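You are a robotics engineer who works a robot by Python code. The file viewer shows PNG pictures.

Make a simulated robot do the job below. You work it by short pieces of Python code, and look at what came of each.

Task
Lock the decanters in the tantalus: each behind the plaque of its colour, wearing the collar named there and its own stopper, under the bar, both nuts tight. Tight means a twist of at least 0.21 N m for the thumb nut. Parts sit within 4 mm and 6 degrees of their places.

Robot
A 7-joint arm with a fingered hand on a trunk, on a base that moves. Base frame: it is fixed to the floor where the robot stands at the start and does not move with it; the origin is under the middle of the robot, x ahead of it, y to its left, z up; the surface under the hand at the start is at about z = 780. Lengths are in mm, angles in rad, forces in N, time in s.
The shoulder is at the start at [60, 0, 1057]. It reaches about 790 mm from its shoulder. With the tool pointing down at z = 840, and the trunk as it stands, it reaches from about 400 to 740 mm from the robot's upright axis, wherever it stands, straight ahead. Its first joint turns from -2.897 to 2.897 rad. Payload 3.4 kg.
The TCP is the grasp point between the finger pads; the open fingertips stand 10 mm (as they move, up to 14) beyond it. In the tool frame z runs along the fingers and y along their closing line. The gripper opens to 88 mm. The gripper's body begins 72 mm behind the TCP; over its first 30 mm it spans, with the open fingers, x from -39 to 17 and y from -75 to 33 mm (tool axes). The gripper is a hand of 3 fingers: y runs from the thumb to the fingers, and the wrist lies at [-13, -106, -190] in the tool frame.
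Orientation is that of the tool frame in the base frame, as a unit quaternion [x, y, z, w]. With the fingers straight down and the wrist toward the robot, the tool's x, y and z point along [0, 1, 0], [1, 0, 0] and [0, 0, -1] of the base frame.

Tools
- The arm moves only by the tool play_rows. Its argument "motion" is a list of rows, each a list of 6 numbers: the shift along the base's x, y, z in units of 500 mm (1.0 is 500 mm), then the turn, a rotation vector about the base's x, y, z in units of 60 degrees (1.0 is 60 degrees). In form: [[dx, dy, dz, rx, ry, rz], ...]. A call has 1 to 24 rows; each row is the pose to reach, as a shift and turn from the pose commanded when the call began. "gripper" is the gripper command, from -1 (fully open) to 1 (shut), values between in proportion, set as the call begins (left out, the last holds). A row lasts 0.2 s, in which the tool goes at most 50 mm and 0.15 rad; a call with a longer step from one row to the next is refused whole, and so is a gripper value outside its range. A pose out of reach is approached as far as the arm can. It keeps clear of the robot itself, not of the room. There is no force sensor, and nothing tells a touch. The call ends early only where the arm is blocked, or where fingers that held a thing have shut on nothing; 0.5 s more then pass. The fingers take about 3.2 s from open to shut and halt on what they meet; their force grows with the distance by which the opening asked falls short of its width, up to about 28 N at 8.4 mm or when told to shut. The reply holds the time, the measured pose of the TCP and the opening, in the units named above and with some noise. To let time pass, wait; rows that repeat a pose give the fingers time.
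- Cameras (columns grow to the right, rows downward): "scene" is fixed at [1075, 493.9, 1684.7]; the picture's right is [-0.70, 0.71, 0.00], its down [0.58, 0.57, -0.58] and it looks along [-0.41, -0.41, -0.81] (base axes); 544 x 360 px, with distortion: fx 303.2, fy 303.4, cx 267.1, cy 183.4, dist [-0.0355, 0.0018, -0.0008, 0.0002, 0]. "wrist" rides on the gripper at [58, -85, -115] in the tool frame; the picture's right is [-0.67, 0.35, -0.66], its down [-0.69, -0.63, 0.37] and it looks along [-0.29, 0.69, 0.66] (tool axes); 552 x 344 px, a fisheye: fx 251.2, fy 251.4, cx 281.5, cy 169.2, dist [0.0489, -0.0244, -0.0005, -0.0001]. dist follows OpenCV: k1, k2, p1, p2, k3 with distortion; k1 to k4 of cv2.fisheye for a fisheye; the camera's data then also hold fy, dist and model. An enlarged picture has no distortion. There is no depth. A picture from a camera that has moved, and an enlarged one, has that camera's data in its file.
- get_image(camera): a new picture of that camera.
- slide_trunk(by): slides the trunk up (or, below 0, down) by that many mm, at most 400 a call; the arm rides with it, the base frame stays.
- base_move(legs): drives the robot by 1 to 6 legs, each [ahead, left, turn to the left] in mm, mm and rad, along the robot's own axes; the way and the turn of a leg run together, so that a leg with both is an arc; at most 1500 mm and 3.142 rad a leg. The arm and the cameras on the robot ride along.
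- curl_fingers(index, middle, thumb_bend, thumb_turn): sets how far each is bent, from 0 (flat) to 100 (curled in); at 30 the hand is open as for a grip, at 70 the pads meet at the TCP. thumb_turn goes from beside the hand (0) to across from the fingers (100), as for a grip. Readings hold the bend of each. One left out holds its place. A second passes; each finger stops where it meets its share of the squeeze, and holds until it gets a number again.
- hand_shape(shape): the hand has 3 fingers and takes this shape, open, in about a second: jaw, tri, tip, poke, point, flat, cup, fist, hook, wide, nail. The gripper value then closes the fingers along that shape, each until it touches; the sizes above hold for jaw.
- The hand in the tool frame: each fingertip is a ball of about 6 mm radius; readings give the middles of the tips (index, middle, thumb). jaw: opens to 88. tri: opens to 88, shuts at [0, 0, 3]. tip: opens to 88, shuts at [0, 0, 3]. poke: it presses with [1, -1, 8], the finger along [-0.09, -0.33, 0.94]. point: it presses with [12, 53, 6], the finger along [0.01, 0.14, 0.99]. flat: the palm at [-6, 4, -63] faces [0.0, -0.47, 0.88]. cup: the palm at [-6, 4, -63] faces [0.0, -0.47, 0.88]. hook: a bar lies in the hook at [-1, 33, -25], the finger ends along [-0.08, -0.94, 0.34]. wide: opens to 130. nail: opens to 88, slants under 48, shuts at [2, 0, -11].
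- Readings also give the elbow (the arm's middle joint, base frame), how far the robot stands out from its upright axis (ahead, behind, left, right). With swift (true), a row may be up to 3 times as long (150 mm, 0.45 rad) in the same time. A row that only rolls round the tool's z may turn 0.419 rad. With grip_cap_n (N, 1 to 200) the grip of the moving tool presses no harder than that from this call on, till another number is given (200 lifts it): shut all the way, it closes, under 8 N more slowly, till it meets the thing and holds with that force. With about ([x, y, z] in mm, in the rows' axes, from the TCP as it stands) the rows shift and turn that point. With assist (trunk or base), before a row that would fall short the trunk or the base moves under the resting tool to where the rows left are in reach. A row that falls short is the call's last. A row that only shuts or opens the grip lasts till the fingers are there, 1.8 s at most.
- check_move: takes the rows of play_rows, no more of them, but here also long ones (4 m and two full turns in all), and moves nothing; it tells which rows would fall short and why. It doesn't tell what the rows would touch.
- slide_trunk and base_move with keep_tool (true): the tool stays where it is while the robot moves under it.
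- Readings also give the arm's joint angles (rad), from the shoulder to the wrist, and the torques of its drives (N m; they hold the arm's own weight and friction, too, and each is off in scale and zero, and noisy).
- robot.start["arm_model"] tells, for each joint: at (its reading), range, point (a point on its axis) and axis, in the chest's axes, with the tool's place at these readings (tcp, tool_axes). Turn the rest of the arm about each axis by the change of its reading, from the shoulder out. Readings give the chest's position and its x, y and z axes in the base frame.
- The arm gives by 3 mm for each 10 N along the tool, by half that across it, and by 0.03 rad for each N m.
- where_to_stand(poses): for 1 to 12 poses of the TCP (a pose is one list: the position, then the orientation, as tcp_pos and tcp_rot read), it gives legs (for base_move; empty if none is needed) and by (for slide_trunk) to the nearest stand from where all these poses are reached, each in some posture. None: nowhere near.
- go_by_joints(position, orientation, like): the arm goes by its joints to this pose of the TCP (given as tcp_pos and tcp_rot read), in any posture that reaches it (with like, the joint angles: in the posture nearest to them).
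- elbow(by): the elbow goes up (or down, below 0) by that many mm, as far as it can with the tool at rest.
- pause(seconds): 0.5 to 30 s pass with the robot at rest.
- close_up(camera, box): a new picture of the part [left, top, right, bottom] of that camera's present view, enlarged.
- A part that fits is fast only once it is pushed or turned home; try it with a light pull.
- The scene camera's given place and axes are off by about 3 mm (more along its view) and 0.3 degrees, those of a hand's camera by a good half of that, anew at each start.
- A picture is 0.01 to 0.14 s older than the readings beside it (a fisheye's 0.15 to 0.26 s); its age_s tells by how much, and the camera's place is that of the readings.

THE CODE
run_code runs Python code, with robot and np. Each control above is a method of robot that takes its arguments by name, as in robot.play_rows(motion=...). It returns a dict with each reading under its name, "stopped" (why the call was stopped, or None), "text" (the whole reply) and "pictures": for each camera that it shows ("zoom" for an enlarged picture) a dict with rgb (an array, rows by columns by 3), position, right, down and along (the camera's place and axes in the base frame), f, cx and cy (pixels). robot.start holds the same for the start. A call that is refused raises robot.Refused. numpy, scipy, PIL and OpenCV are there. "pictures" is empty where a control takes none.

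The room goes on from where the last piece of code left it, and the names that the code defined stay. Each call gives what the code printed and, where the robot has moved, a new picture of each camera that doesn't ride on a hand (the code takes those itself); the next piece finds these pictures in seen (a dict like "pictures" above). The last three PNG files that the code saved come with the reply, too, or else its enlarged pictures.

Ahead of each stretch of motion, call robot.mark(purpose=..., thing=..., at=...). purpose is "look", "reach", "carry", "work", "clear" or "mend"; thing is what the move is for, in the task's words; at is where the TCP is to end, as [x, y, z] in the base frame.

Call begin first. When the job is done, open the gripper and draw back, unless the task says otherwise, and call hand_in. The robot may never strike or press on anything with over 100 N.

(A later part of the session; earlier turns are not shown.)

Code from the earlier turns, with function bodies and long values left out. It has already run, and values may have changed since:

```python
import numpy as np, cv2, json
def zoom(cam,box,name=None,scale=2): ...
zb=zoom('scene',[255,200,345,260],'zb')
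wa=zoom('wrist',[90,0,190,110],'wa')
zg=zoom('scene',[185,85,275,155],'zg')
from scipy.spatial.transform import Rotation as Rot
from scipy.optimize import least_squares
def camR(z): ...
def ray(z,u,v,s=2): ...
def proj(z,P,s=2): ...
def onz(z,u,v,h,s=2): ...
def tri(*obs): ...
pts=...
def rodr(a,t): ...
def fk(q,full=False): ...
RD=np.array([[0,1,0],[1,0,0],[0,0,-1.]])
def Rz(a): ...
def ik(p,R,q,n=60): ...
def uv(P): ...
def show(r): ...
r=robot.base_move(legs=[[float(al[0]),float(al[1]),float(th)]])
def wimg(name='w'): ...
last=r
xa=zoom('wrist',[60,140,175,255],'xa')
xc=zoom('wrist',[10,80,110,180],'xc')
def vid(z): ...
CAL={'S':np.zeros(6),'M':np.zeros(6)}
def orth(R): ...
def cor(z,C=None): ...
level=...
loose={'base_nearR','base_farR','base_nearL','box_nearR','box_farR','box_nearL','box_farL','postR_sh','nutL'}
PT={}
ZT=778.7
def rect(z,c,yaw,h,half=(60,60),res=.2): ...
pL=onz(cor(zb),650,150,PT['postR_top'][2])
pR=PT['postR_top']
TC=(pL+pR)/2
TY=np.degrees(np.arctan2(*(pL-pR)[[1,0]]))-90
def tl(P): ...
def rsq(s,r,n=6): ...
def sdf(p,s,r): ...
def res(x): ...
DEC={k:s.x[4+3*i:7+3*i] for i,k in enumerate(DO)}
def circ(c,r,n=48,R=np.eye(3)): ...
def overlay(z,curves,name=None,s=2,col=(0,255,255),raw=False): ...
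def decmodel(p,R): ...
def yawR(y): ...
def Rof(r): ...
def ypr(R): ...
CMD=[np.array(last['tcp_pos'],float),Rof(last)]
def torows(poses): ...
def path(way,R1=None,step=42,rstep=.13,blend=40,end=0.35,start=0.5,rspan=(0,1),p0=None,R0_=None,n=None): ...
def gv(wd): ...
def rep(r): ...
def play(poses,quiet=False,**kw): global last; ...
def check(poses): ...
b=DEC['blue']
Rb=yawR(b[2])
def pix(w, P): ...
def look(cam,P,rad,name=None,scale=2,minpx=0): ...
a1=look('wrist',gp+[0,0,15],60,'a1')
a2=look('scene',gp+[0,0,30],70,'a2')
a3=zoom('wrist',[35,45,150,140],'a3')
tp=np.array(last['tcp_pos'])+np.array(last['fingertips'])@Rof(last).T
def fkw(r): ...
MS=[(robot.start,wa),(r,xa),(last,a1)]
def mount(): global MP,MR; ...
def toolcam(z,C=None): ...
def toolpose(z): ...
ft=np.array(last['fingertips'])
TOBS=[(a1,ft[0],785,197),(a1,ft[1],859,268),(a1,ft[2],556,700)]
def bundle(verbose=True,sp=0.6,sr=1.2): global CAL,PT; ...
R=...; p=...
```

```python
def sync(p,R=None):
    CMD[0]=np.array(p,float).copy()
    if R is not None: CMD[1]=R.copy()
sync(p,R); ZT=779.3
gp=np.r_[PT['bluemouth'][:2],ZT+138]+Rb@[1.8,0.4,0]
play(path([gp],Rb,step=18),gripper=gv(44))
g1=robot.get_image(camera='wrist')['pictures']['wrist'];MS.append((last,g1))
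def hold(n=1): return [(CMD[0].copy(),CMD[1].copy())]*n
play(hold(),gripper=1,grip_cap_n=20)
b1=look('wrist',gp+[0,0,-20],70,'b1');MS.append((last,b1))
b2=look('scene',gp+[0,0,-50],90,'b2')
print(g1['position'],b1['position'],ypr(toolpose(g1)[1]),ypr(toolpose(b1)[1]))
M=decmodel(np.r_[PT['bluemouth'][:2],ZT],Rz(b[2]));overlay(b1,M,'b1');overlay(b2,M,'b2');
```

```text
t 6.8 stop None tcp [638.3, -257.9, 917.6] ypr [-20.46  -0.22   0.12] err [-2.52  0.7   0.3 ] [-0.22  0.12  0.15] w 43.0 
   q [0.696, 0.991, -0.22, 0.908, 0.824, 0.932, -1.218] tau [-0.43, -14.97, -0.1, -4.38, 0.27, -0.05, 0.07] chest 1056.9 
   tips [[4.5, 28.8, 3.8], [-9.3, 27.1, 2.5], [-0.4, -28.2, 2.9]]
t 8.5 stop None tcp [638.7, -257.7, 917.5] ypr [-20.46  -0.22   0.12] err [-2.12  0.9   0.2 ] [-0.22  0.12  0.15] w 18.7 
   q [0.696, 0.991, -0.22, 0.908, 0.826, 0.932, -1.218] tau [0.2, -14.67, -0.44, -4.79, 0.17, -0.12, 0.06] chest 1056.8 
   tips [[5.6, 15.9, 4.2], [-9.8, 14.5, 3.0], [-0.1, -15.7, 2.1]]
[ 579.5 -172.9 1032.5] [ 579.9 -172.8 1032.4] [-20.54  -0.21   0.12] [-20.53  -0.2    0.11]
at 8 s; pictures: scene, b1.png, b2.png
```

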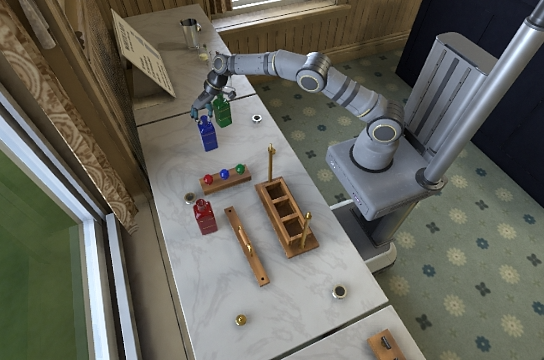

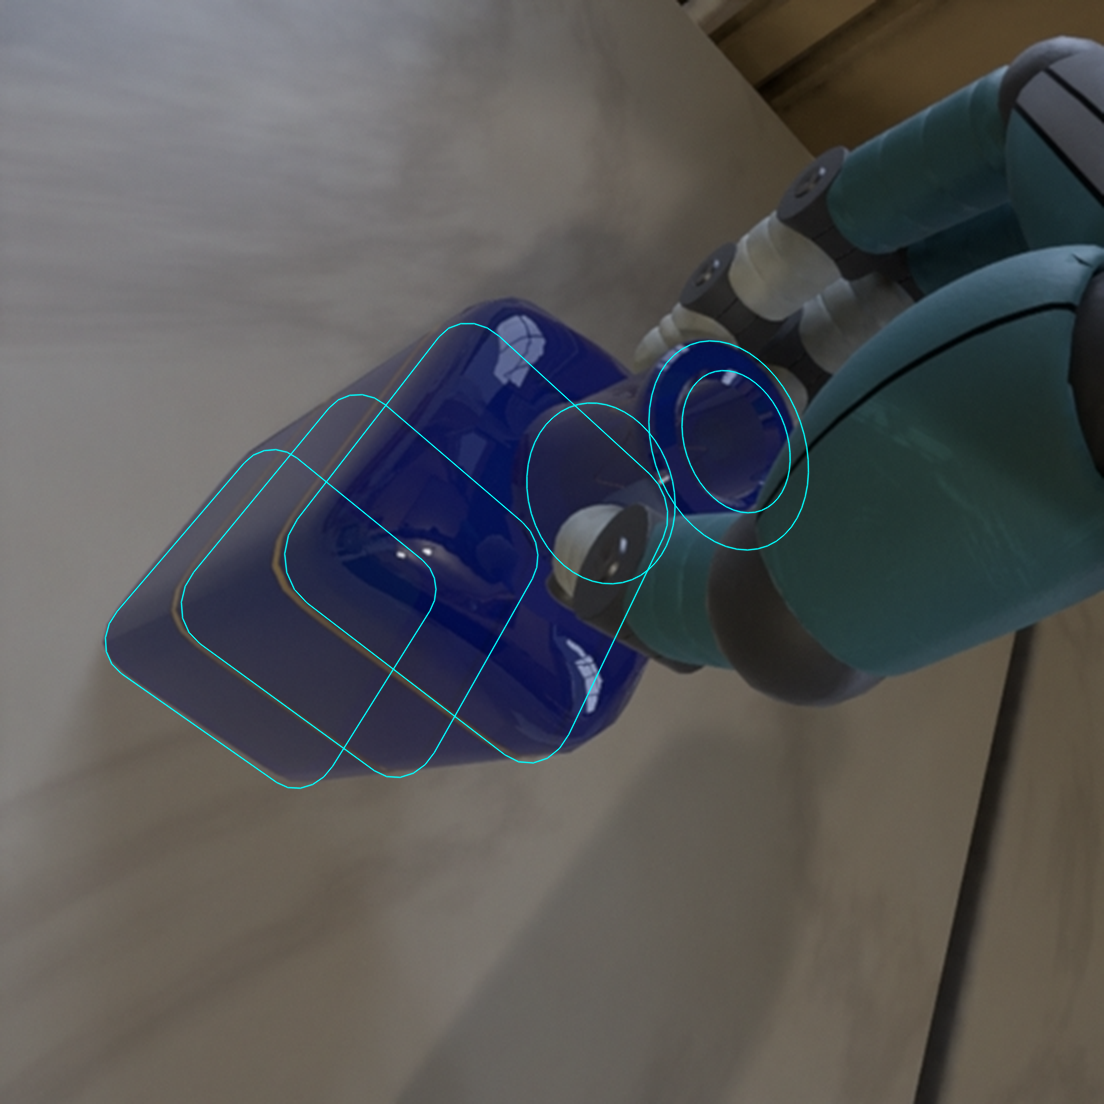

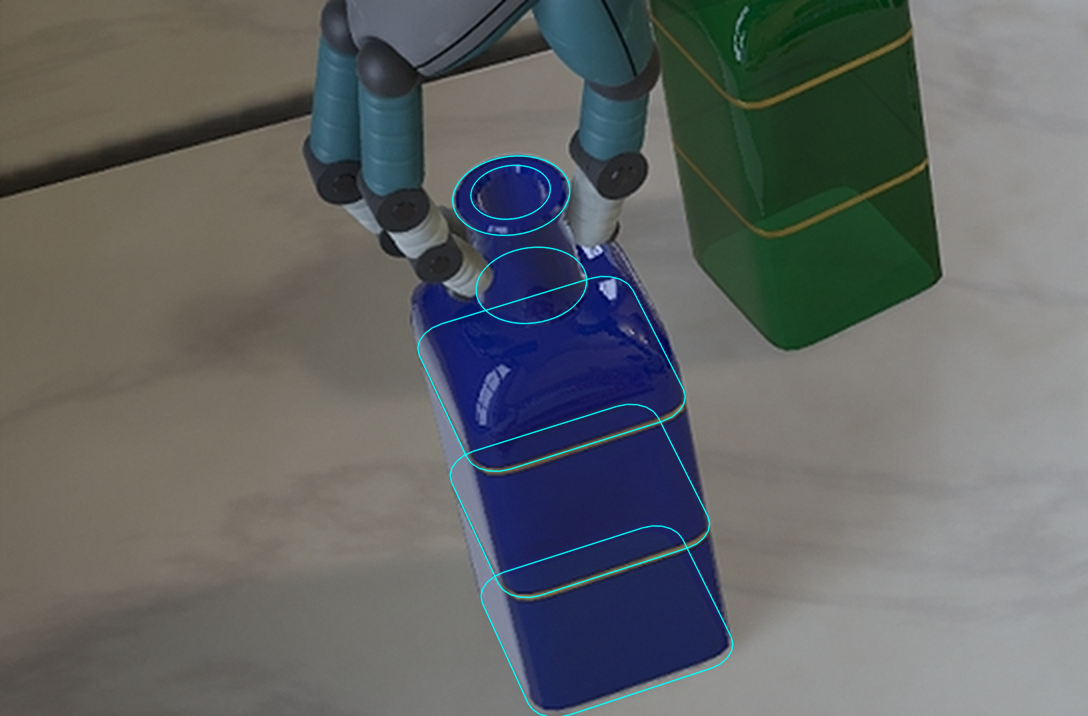

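```python
def tanta():
    global TC,TY,pL,pR
    pR=PT['postR_top'];pL=PT['postL_top'] if 'postL_top' in PT else onz(cor(zb),650,150,pR[2])
    TC=(pL+pR)/2; TY=np.degrees(np.arctan2(*(pL-pR)[[1,0]]))-90;print('tantalus',TC,TY,np.linalg.norm(pL-pR))
tanta()
def TW(a,b_,z): return np.r_[TC[:2],0]+Rz(TY)@[a,b_,z]
def box(a0,a1,b0,b1,z): return np.array([TW(a0,b0,z),TW(a1,b0,z),TW(a1,b1,z),TW(a0,b1,z),TW(a0,b0,z)])
def tmodel(): return [box(-29.5,29.5,c-29.5,c+29.5,ZT+49) for c in(-74,0,74)]+[circ(pL,4),circ(pR,4)]
Rt=yawR(TY)
tgt=TW(0,-74.5,ZT+49+14+138)+Rt@[1.8,0.4,0]
P=path([CMD[0]+[0,0,100],TW(85,-200,1035),TW(72,-72,1020),tgt+[0,0,14],tgt],Rt,blend=[60,80,35,12],step=36,rspan=(.15,.8))
print(len(P));check(P)
robot.mark(purpose='carry',thing='blue decanter',at=TW(0,-74,931).tolist())
play(P)
c1=look('wrist',tgt+[0,0,-90],110,'c1');MS.append((last,c1))
c2=look('scene',tgt+[0,0,-90],100,'c2')
```

```text
tantalus [ 665.7   175.45 1005.16] -23.406990524854947 261.137237840118
16
every row is in reach
fingertips at the last pose, as now bent (base frame): [[653.0, 106.0, 977.0], [646.0, 93.0, 978.0], [622.0, 114.0, 979.0]]
t 12.2 stop None tcp [635.1, 109.4, 980.0] ypr [-23.1   -0.19   0.29] err [-2.08  0.83 -0.3 ] [-0.19  0.29  0.31] w 16.9 
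   q [0.087, -0.283, -0.105, 2.449, 0.244, 0.351, -0.394] tau [0.2, -5.23, 0.77, -5.75, 0.08, -0.58, 0.09] chest 1057.1 
   tips [[4.4, 16.5, 2.6], [-9.0, 15.1, 2.6], [-0.1, -15.7, 2.1]]
at 12 s; pictures: scene, c1.png, c2.png
```

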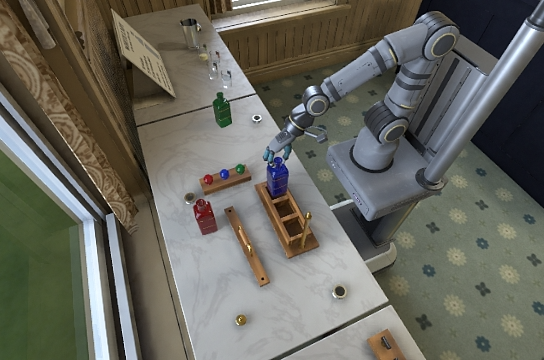

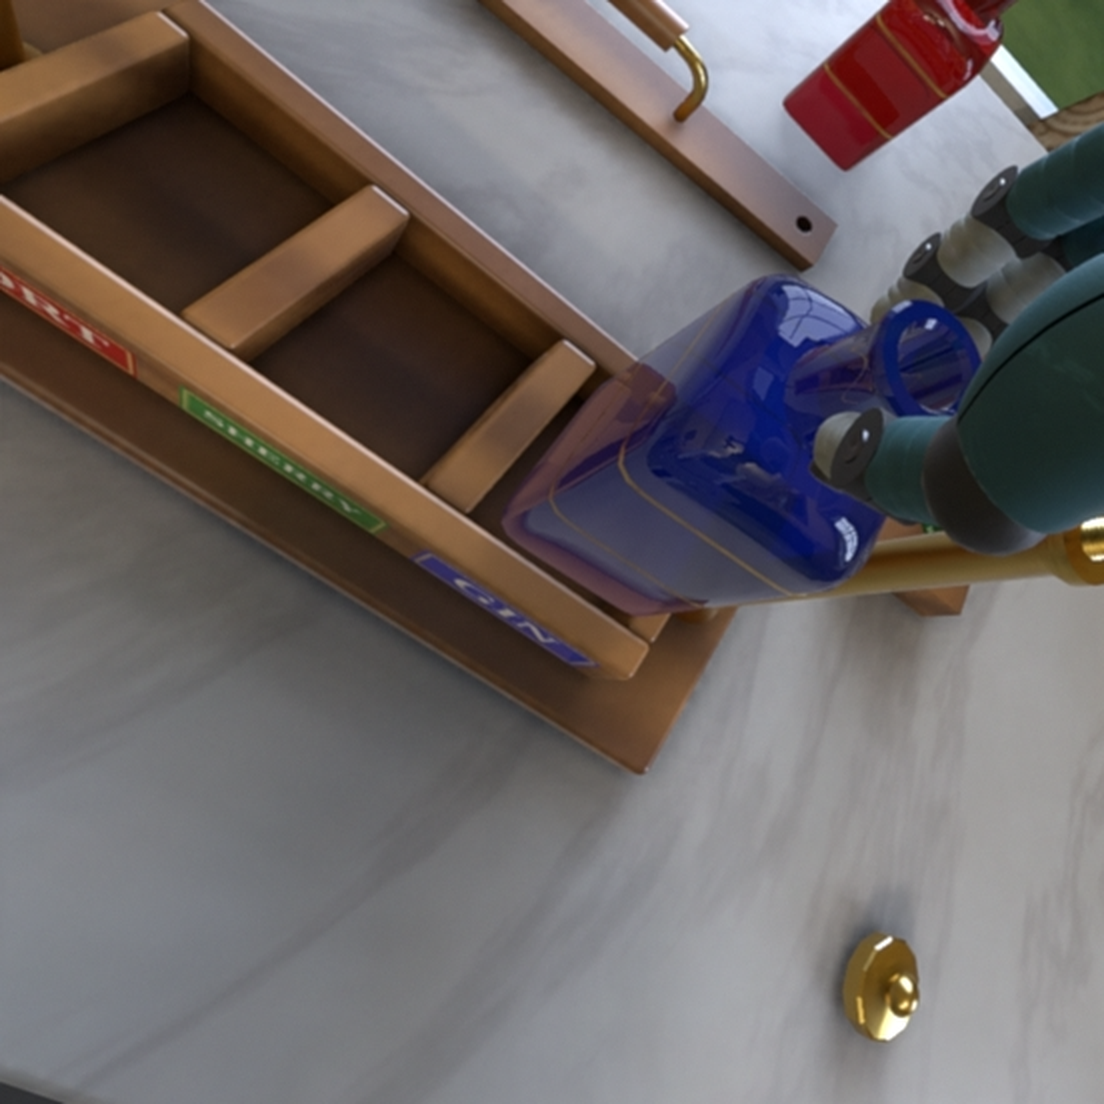

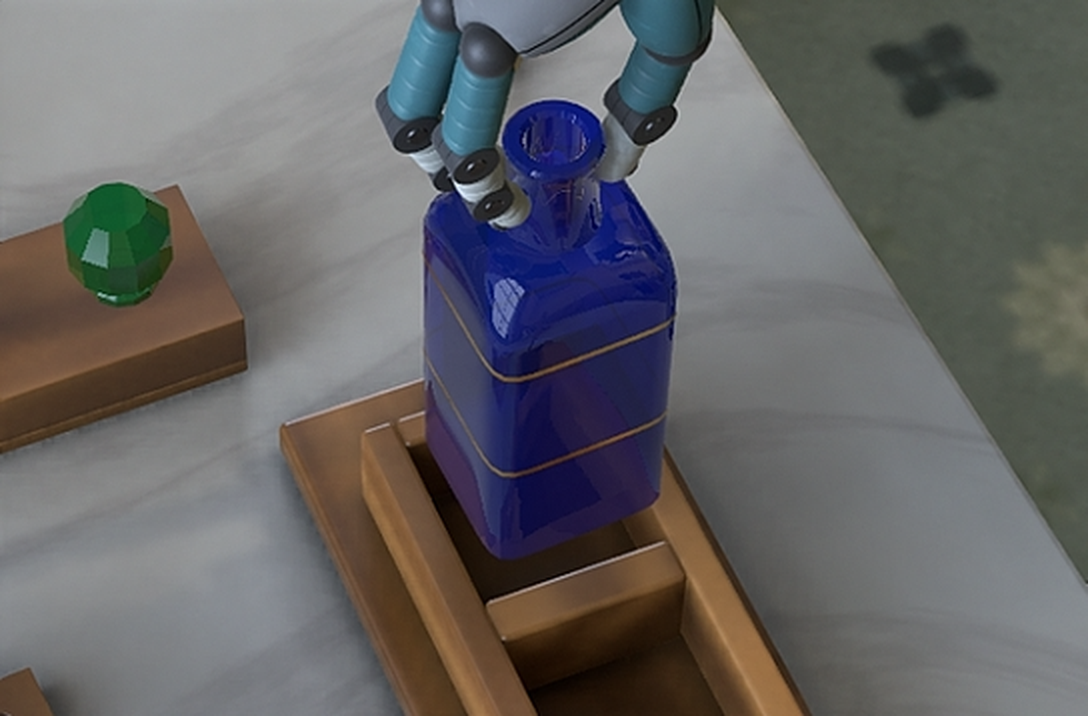

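```python
pts['base_nearR']+=[(c1,643,768)];pts['barholeR']+=[(c1,804,224)];pts['bar_farR']+=[(c1,837,226)]
pts['d1']=[(xa,565,278),(xc,1068,793),(c1,596,365)];pts['d2']=[(xa,513,236),(xc,1031,764),(c1,562,339)]
pts['d3']=[(xa,314,442),(xc,895,906),(c1,467,513),(c2,666,543)];pts['d4']=[(xa,271,46),(xc,863,633),(c1,410,213),(zb,316,217)]
pts['d5']=[(xc,648,735),(c1,235,349),(zb,506,148)];pts['d6']=[(xc,631,455),(c1,190,38)]
pts['f1']=[(xa,277,114),(c1,396,250)];pts['f2']=[(xc,652,516),(c1,191,92)]
loose|={'d1','d2','d3','d4','d5','d6','f1','f2'}
pts['h2a']=[(c1,858,446),(c2,656,123)];pts['h2b']=[(c1,923,257),(c2,494,204)];pts['h2c']=[(c1,995,193),(c2,477,165)];pts['h2m']=[(c1,932,365),(c2,553,137)];loose.add('h2m')
bundle(['h2a','h2b','h2c','h2m','postR_top','d1','d2','d3','d4','d5','d6','f1','f2','rack2b','barholeR']);tanta()
def pdist(C,p):
    A=C[:-1];B=C[1:];d=B-A;t=np.clip(((p-A)*d).sum(1)/((d*d).sum(1)+1e-12),0,1);e=p-(A+t[:,None]*d);n=np.linalg.norm(e,axis=1);i=n.argmin()
    return n[i]*np.sign(d[i,0]*e[i,1]-d[i,1]*e[i,0])
def fitpose(model,obs,pobs,p0,R0_,prior=(10,10,10,.2,.2,.2)):
    obs=[(cor(z),k,L) for z,k,L in obs];pobs=[(cor(z),q,u,v) for z,q,u,v in pobs]
    def res(x):
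        p=p0+x[:3];R=Rot.from_rotvec(x[3:]).as_matrix()@R0_;M=model(p,R);o=[]
        for z,k,L in obs:
            C=proj(z,M[k]);o+=[pdist(C,np.array(q,float)) for q in L]
        for z,q,u,v in pobs:o+=list(proj(z,p+R@q)[0]-[u,v])
        return np.r_[o,x/prior]
    s=least_squares(res,np.zeros(6),x_scale=[1,1,1,.01,.01,.01],loss='soft_l1',f_scale=2)
    print('fit res',s.fun[:-6].round(1));return p0+s.x[:3],Rot.from_rotvec(s.x[3:]).as_matrix()@R0_
dp,dR=fitpose(decmodel,[(c1,2,[(635,488),(700,534),(780,588),(620,462)]),(c1,1,[(565,524),(660,588),(550,500)]),(c2,2,[(535,375),(660,327),(485,358),(445,297)]),(c2,1,[(530,470),(655,421),(480,455),(440,388)])],[(c2,[0,0,150],553,137),(c1,[0,0,150],932,365)],TW(0,-74,ZT+63),Rz(TY))
print('bottom',tl(dp),'top',tl(dp+dR@[0,0,150]),ypr(dR@RD))
p,R=toolpose(c1);print('tool',tl(p),ypr(R))
for k in ('d1','d2','d3','d4','d5','d6','f1','f2'):print(k,tl(PT[k]))
overlay(c1,decmodel(dp,dR)+tmodel(),'c1');overlay(c2,decmodel(dp,dR)+tmodel(),'c2');
```

```text
cost 36.6560228895916
S [ 0.53  2.67 -3.81  6.06 -1.65 -0.76] [1.76 1.39 2.28 1.25 1.48 1.55]
M [ 1.33 -0.04  0.79 -0.27 -0.53  2.43] [0.44 0.54 1.4  1.43 1.37 1.4 ]
[ 281.9 -106.5 1231.1] [-0.1  -0.62  0.22 -0.19 -0.89 -0.52] 
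[ 502.3   87.5 1232.2] [-0.4   0.34  0.11  0.48  0.09  1.69] 
[ 580.9  195.3 1094.9] [-0.07  0.31 -0.37 -0.25 -0.18 -0.42] 
[ 583.3 -175.3 1074.4] [ 1.05  0.02  0.2  -0.19  1.   -0.04] 
postR_top [ 614.28   55.49 1005.04] [0.75 0.88 1.21] res [0.39 1.5  0.61 0.77]
barholeR [790.17  34.79 791.05] [0.94 0.97 1.31] res [0.59 0.22 0.15 0.43 0.3 ]
rack2b [642.15 -14.94 779.72] [0.82 0.92 1.32] res [0.2  0.42 0.27]
d1 [675.38 122.85 827.36] [2.   1.11 4.4 ] res [0.32 0.03 0.46]
d2 [681.33 135.81 826.68] [2.09 1.13 4.47] res [0.21 0.26 0.18]
d3 [622.46 145.37 826.79] [1.   1.06 2.  ] res [0.33 0.45 0.32 0.45]
d4 [704.95 191.12 828.19] [1.13 1.11 1.81] res [0.58 0.27 0.49 0.89]
d5 [651.79 213.21 827.02] [1.1  1.15 2.01] res [0.74 1.29 0.77]
d6 [732.96 258.24 829.12] [4.04 2.59 6.87] res [0.17 0.16]
f1 [703.46 189.75 799.52] [2.78 1.5  5.8 ] res [0.58 0.84]
f2 [732.97 257.64 797.69] [4.19 2.69 7.79] res [0.32 0.3 ]
h2a [616.32 124.61 993.95] [0.77 0.99 1.33] res [0.24 0.39]
h2b [660.72 109.09 986.84] [0.8  0.97 1.28] res [0.24 0.3 ]
h2c [ 666.92  108.77 1007.43] [0.8  0.96 1.25] res [0.15 0.2 ]
h2m [636.41 107.28 990.43] [1.02 1.38 1.76] res [0.78 1.08]
tantalus [ 666.29  175.31 1005.04] -23.465510382241618 261.2521158576607
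fit res [-1.2 -0.3 -0.5  0.6  1.   3.7  0.4 -0.8 -0.5 -3.2  0.7 -0.3  0.2  2.   3.6 -0.1  2.5  1.3  0.7]
bottom [ -2.13 -76.64 840.13] top [ -0.12 -74.48 990.1 ] [-20.62  -0.45   1.03]
tool [ -1.14 -73.1  979.5 ] [-23.1   -0.13   0.19]
d1 [ 29.22 -44.51 827.36]
d2 [ 29.52 -30.25 826.68]
d3 [-28.29 -44.92 826.79]
d4 [ 29.17  29.9  828.19]
d5 [-28.4   28.99 827.02]
d6 [ 28.13 102.62 829.12]
f1 [ 28.34  28.05 799.52]
f2 [ 28.38 102.07 797.69]
at 12 s; pictures: c1.png, c2.png
```

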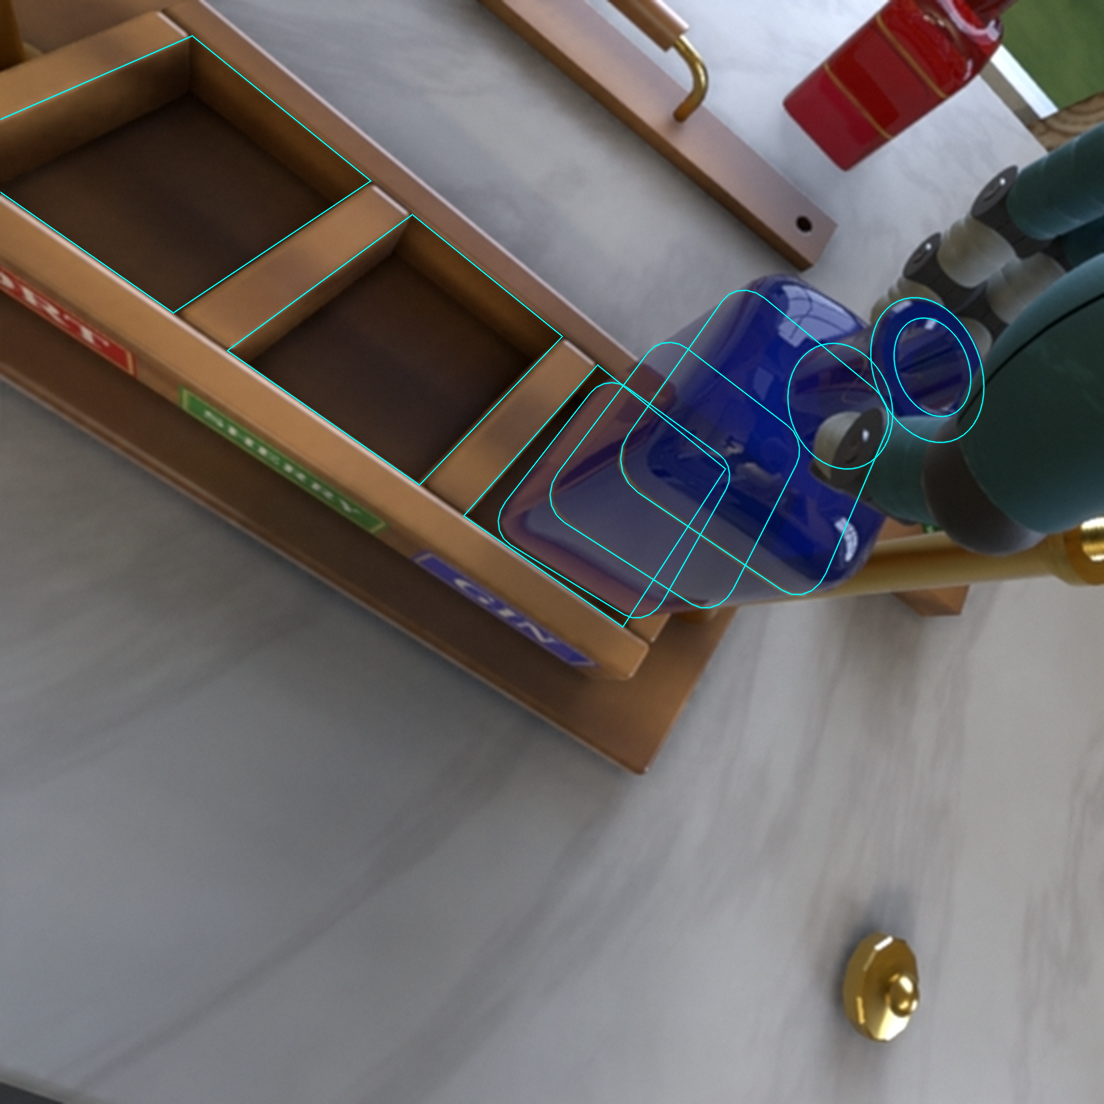

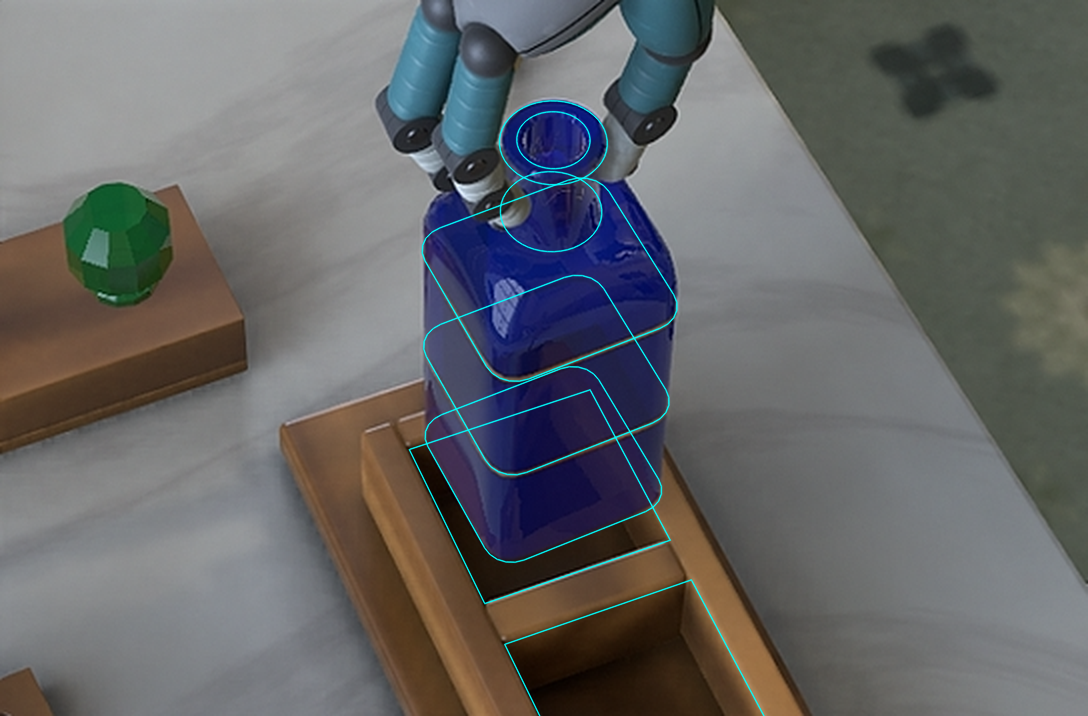

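```python
sync(p,R)
def insert_dec(dp,dR,v,zend=793.8):
    p,R=CMD;dy=TY-ypr(dR@RD)[0];Q=Rz(dy);Rn=Q@R
    off=Q@(p-dp)   # tool relative to foot
    top=Q@(p-(dp+dR@[0,0,140]))
    A=TW(0,v,833)+off;B=TW(0,v,820)+off;C=TW(0,v,zend+140)+top
    return [(A,Rn),(TW(0,v,828)+off,Rn),(TW(0,v,822)+off,Rn)]+path([C],Rn,step=10,p0=TW(0,v,822)+off,R0_=Rn,start=1,end=.4)
P=insert_dec(dp,dR,-74.3);print(len(P))
play(P)
d1=look('wrist',CMD[0]+[0,0,-60],100,'d1');MS.append((last,d1))
d2=look('scene',CMD[0]+[0,0,-50],100,'d2')
M=decmodel(TW(0,-74.3,793.3),Rz(TY))+tmodel();overlay(d1,M,'d1');overlay(d2,M,'d2');
```

```text
7
t 14.0 stop None tcp [636.4, 109.0, 933.7] ypr [-25.99  -0.12   0.19] err [-0.18  0.09  0.5 ] [ 0.   -0.   -0.05] w 16.7 
   q [0.035, -0.164, -0.136, 2.517, 0.307, 0.155, -0.408] tau [-0.29, -5.9, 0.54, -4.81, 0.08, -0.66, 0.06] chest 1057.1 
   tips [[4.4, 16.5, 2.6], [-9.0, 15.1, 2.6], [-0.1, -15.7, 2.1]]
at 14 s; pictures: scene, d1.png, d2.png
```

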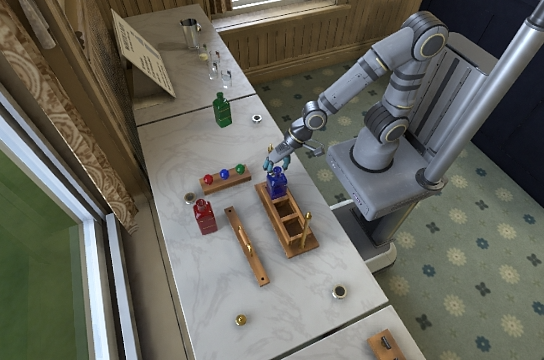

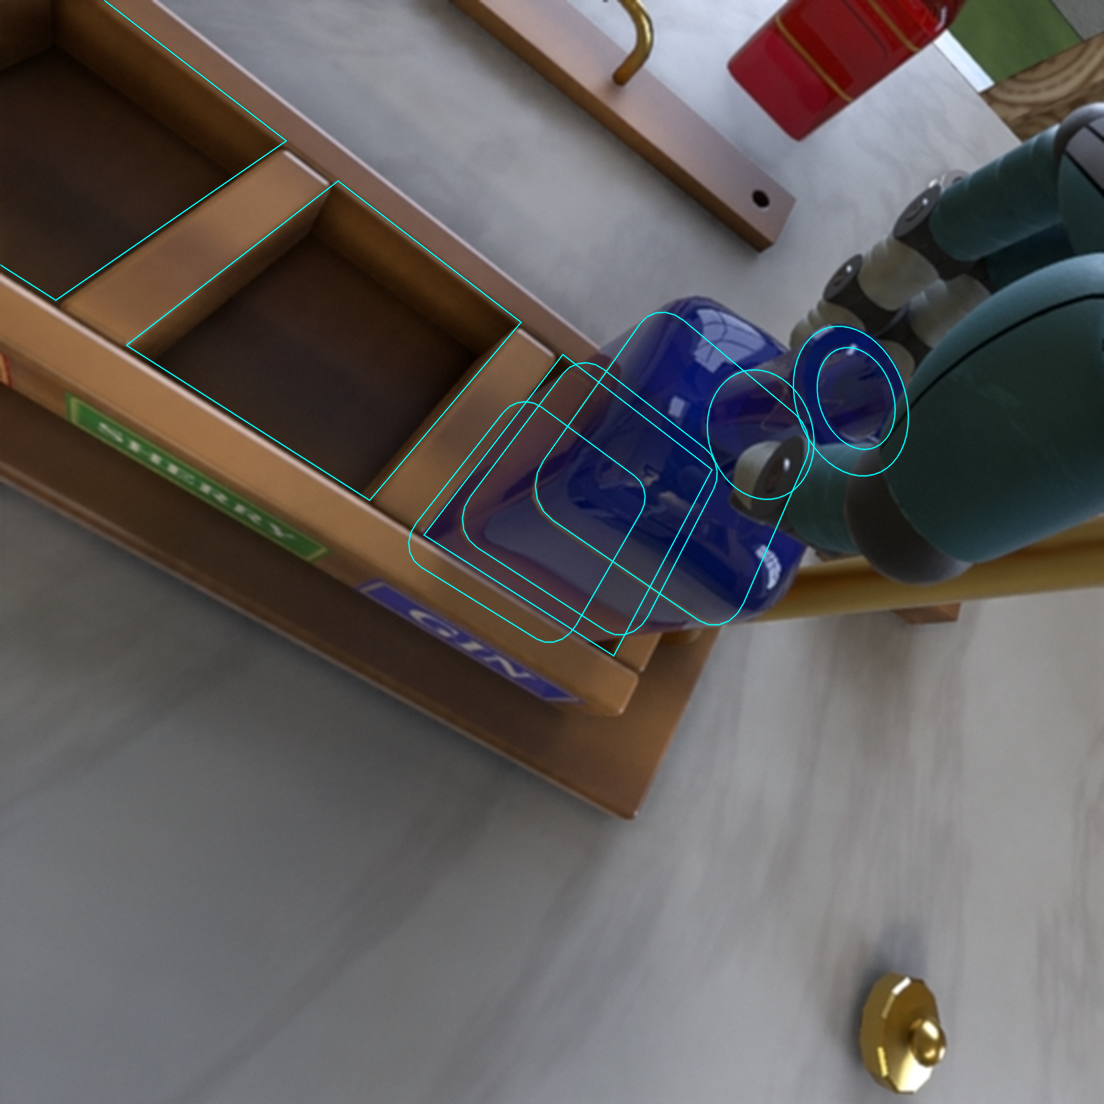

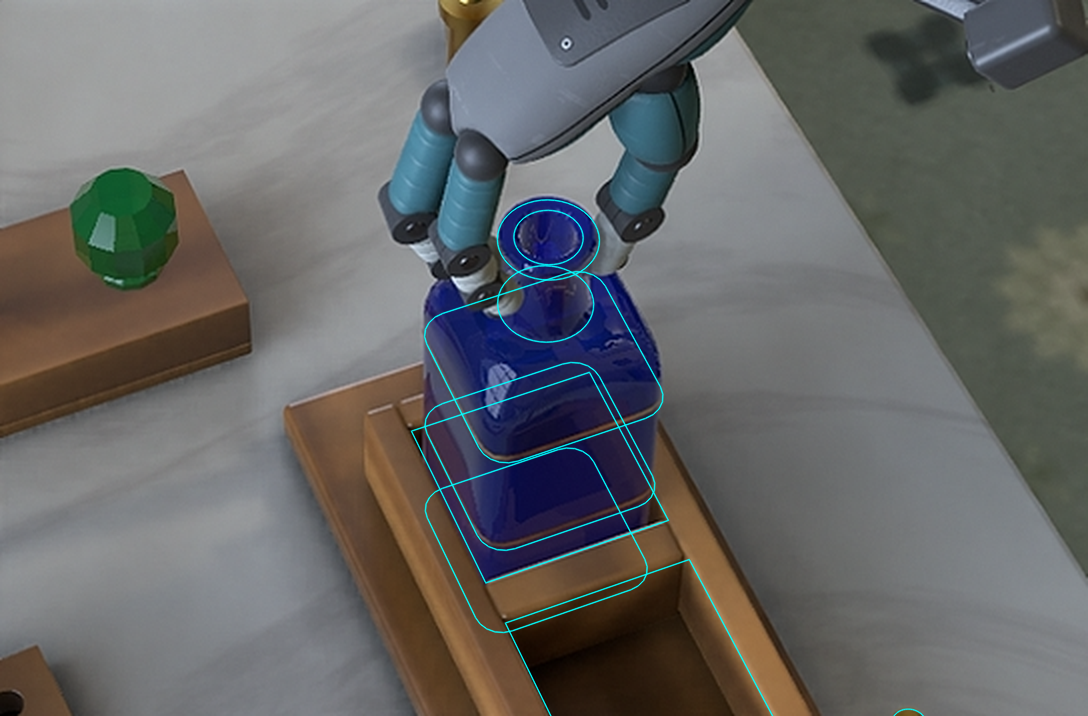

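```python
gm=PT['greenmouth'];Rg=yawR(DEC['green'][2]);gp=np.r_[gm[:2],ZT+138]+Rg@[1.6,-0.3,0]
robot.mark(purpose='clear',thing='blue decanter',at=(CMD[0]+[0,0,100]).tolist())
play([(CMD[0]+[0,0,-1.2],CMD[1])]*2,gripper=gv(48))
P=path([np.r_[CMD[0][:2],1050],TW(15,-200,1050),gp+[5,30,100],gp+[0,0,35]],Rg,rspan=(.2,.9),blend=[35,60,50])
check(P+[(gp,Rg)])
```

```text
t 15.0 stop None tcp [634.9, 107.8, 934.2] ypr [-25.99  -0.12   0.19] err [-1.68 -1.11  2.2 ] [ 0.   -0.   -0.05] w 28.7 
   q [0.028, -0.162, -0.147, 2.515, 0.316, 0.154, -0.421] tau [-0.05, -4.84, 0.72, -3.8, 0.0, -0.31, 0.09] chest 1057.2 
   tips [[4.9, 22.8, 3.3], [-10.4, 21.4, 4.1], [0.3, -23.4, 3.7]]
would fall short: row 14, 15, 16, 17 (row 14: the arm is stretched; short by 20.0 mm and 0.0 rad; no clear posture reaches the last pose from here; it does with the base 0.0 mm ahead and -100.0 to the left; it does with the tool turned by [-0.419, -0.297, 0.0] rad about the base axes; with assist the robot looks for a place from which the rows are in reach)
fingertips at the last pose, as now bent (base frame): [[537.0, -321.0, 915.0], [534.0, -336.0, 915.0], [484.0, -317.0, 916.0]]
at 15 s; pictures: scene
```

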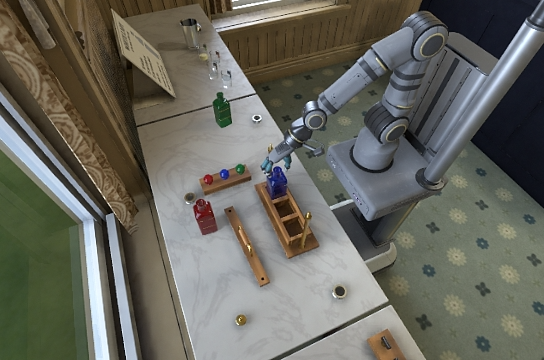

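```python
Rg=yawR(DEC['green'][2]-28);gp=np.r_[gm[:2],ZT+138]+Rg@[1.6,-0.3,0]
sync(CMD[0]+[-.6,-.3,.9])
P=path([np.r_[CMD[0][:2],1050],TW(15,-200,1050),gp+[5,30,100],gp+[0,0,35]],Rg,rspan=(.2,.9),blend=[35,60,50])
def okay(poses):
    if len(poses)>24: poses=[poses[i] for i in np.linspace(0,len(poses)-1,24).round().astype(int)]
    t=robot.check_move(motion=torows(poses))['text']
    if not t.startswith('every row'): print(t);raise RuntimeError('not in reach')
okay(P+[(gp,Rg)])
robot.mark(purpose='reach',thing='green decanter',at=gp.tolist())
play(P,gripper=gv(48))
e1=look('wrist',gp+[0,0,0],70,'e1');MS.append((last,e1))
e2=look('scene',gp+[0,0,20],70,'e2')
e3=look('scene',TW(0,-74,900),90,'e3')
print(proj(cor(e1),gm),proj(cor(e2),gm))
```

```text
t 19.3 stop None tcp [512.0, -320.2, 952.8] ypr [-37.79   0.21   0.1 ] err [0.35 1.32 0.5 ] [ 0.21  0.1  -0.24] w 46.5 
   q [0.819, 1.007, -0.478, 0.827, 0.991, 1.03, -1.126] tau [-0.35, -15.06, -0.96, -3.92, 0.3, -0.14, 0.06] chest 1057.1 
   tips [[5.1, 29.8, 4.4], [-10.7, 30.0, 3.4], [0.5, -30.5, 3.3]]
[[659.41 461.36]] [[568.78 415.95]]
at 19 s; pictures: scene, e1.png, e2.png, e3.png
```

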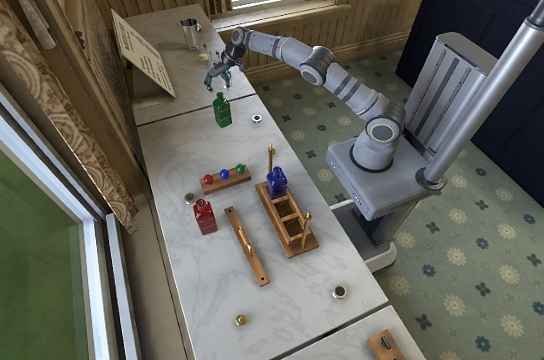

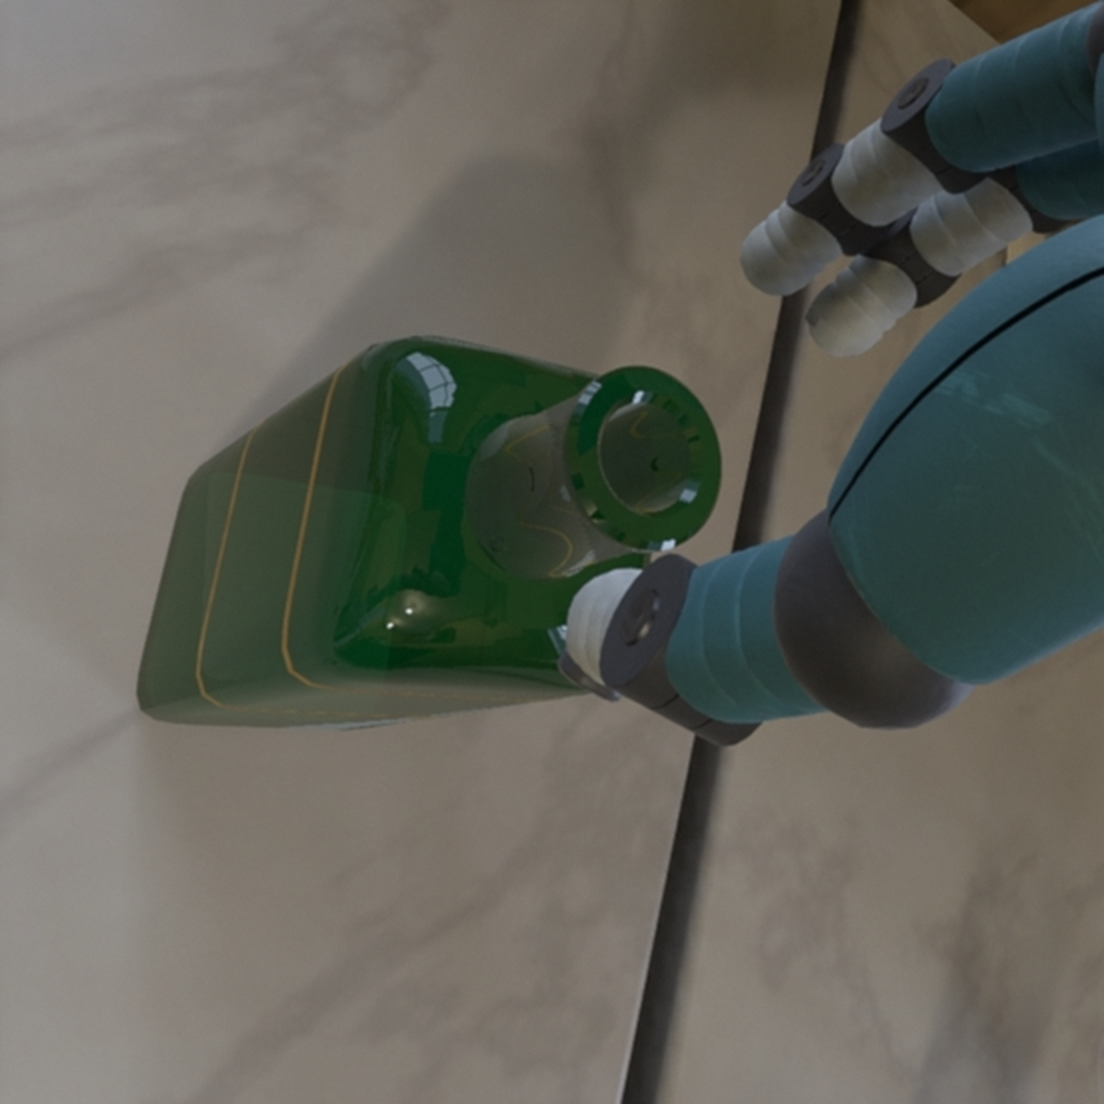

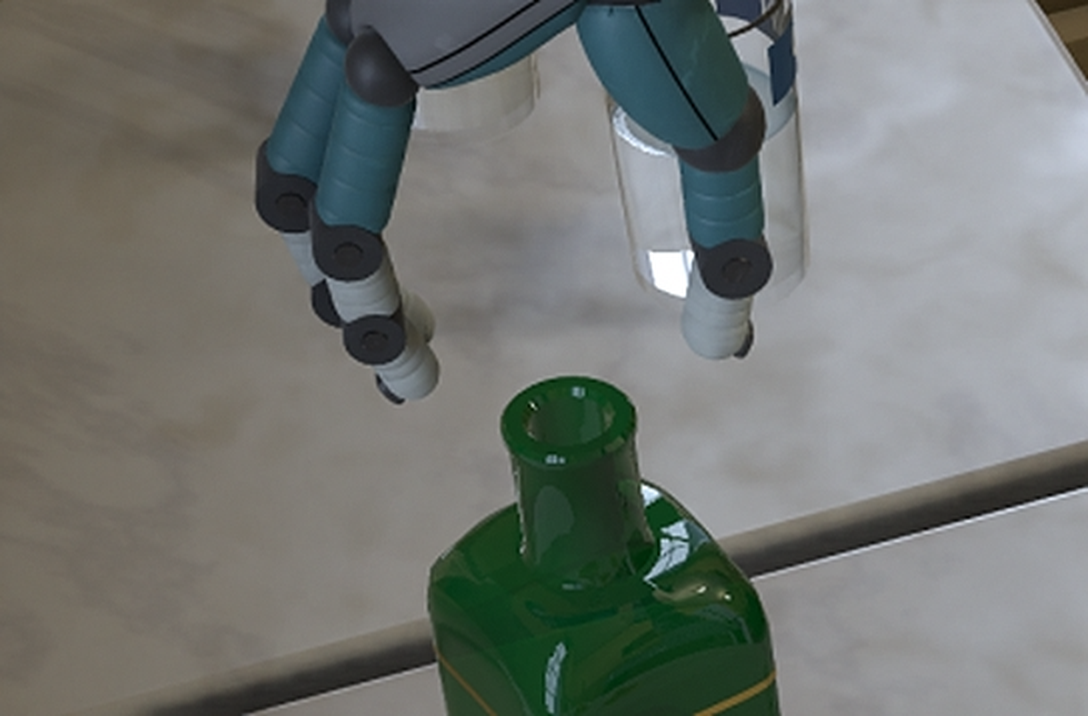

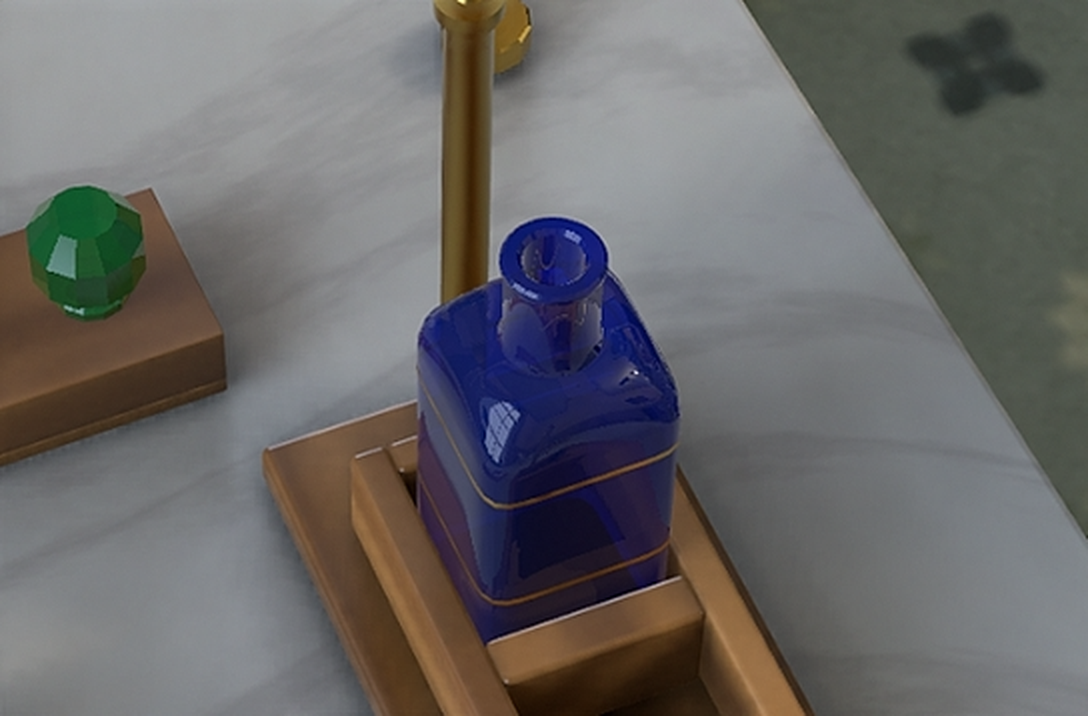

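```python
pts['greenmouth']+=[(e1,649,457),(e2,568,417)]
pts['h3a']=[(e1,642,618),(e2,736,268)];pts['h3b']=[(e1,811,173),(e2,373,338)];pts['h3c']=[(e1,913,96),(e2,347,251)]
ft=np.array(last['fingertips']);TOBS+=[(e1,ft[0],779,257),(e1,ft[1],847,317)]
mount();bundle(['greenmouth']);tanta()
p,R=toolpose(e1);print(p-CMD[0],ypr(R));sync(p,R)
gp=np.r_[PT['greenmouth'][:2],PT['greenmouth'][2]-12]+Rg@[1.6,-0.3,0]
play(path([gp],Rg,step=16),gripper=gv(42))
play(hold(),gripper=1,grip_cap_n=20)
assert 12<last['width']<26
Rt=yawR(TY-28)
tgt=TW(0,0,ZT+49+14+139)+Rt@[1.6,-0.3,0]
P=path([CMD[0]+[0,0,100],TW(90,-190,1045),TW(85,0,1030),tgt+[0,0,20],tgt],Rt,blend=[60,90,40,15],step=38,rspan=(.15,.7))
print(len(P));okay(P+[(tgt-[0,0,48],Rt)])
robot.mark(purpose='carry',thing='green decanter',at=TW(0,0,932).tolist())
play(P)
c1=look('wrist',tgt+[0,0,-75],95,'c1');MS.append((last,c1))
c2=look('scene',tgt+[0,0,-80],90,'c2')
```

```text
cost 45.116125309796715
S [ 0.71  2.62 -3.73  6.   -1.55 -2.1 ] [1.77 1.35 2.14 1.2  1.4  1.46]
M [ 1.63  0.19  0.56 -0.01 -1.11  1.9 ] [0.38 0.43 1.29 1.32 1.35 1.32]
[ 281.9 -106.5 1231.1] [-0.16 -0.62  0.43 -0.17 -1.13 -0.64] 
[ 480.8 -224.1 1065.6] [ 1.34  0.13 -0.79 -0.04  0.82  0.34] 
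[ 502.3   87.5 1232.2] [-0.65  0.3   0.42  0.54 -0.2   1.41] 
[ 580.9  195.3 1094.9] [-0.36  0.34 -0.36 -0.31 -0.46 -0.47] 
[ 583.3 -175.3 1074.4] [ 0.62 -0.1   0.55 -0.16  0.97 -0.1 ] 
greenmouth [ 511.1  -323.32  928.78] [0.7  0.97 1.14] res [0.26 0.19 0.17 0.51]
tantalus [ 665.96  175.38 1004.89] -23.411804904621164 261.2112210294322
[-0.04 -0.53 -0.48] [-37.81   0.13   0.11]
t 20.8 stop None tcp [512.1, -321.5, 919.6] ypr [-37.18   0.26  -0.  ] err [0.26 0.37 2.82] [ 0.26 -0.    0.37] w 41.6 
   q [0.829, 1.052, -0.447, 0.846, 1.009, 0.977, -1.18] tau [0.02, -14.37, -0.87, -4.39, 0.32, -0.04, 0.03] chest 1057.1 
   tips [[4.6, 27.2, 2.4], [-9.5, 26.7, 2.0], [0.1, -26.2, 3.3]]
t 22.8 stop None tcp [512.1, -321.2, 919.2] ypr [-37.18   0.26  -0.  ] err [0.26 0.67 2.42] [ 0.26 -0.    0.37] w 19.6 
   q [0.827, 1.051, -0.445, 0.852, 1.011, 0.974, -1.182] tau [-0.6, -14.37, -0.61, -4.07, 0.41, 0.01, 0.04] chest 1057.0 
   tips [[5.0, 15.5, 3.1], [-9.8, 13.1, 3.3], [-0.9, -17.6, 2.4]]
20
t 27.8 stop None tcp [667.3, 177.8, 979.8] ypr [-51.21   0.15  -0.07] err [ 0.27  1.19 -1.5 ] [ 0.15 -0.07  0.2 ] w 15.7 
   q [-0.759, -0.234, -0.415, 2.388, -0.92, 0.716, 1.473] tau [0.3, -5.05, 0.9, -5.0, -0.61, -0.15, 0.04] chest 1056.9 
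   tips [[4.2, 15.1, 3.0], [-9.9, 13.3, 2.9], [-0.7, -16.4, 2.0]]
at 28 s; pictures: scene, c1.png, c2.png
```

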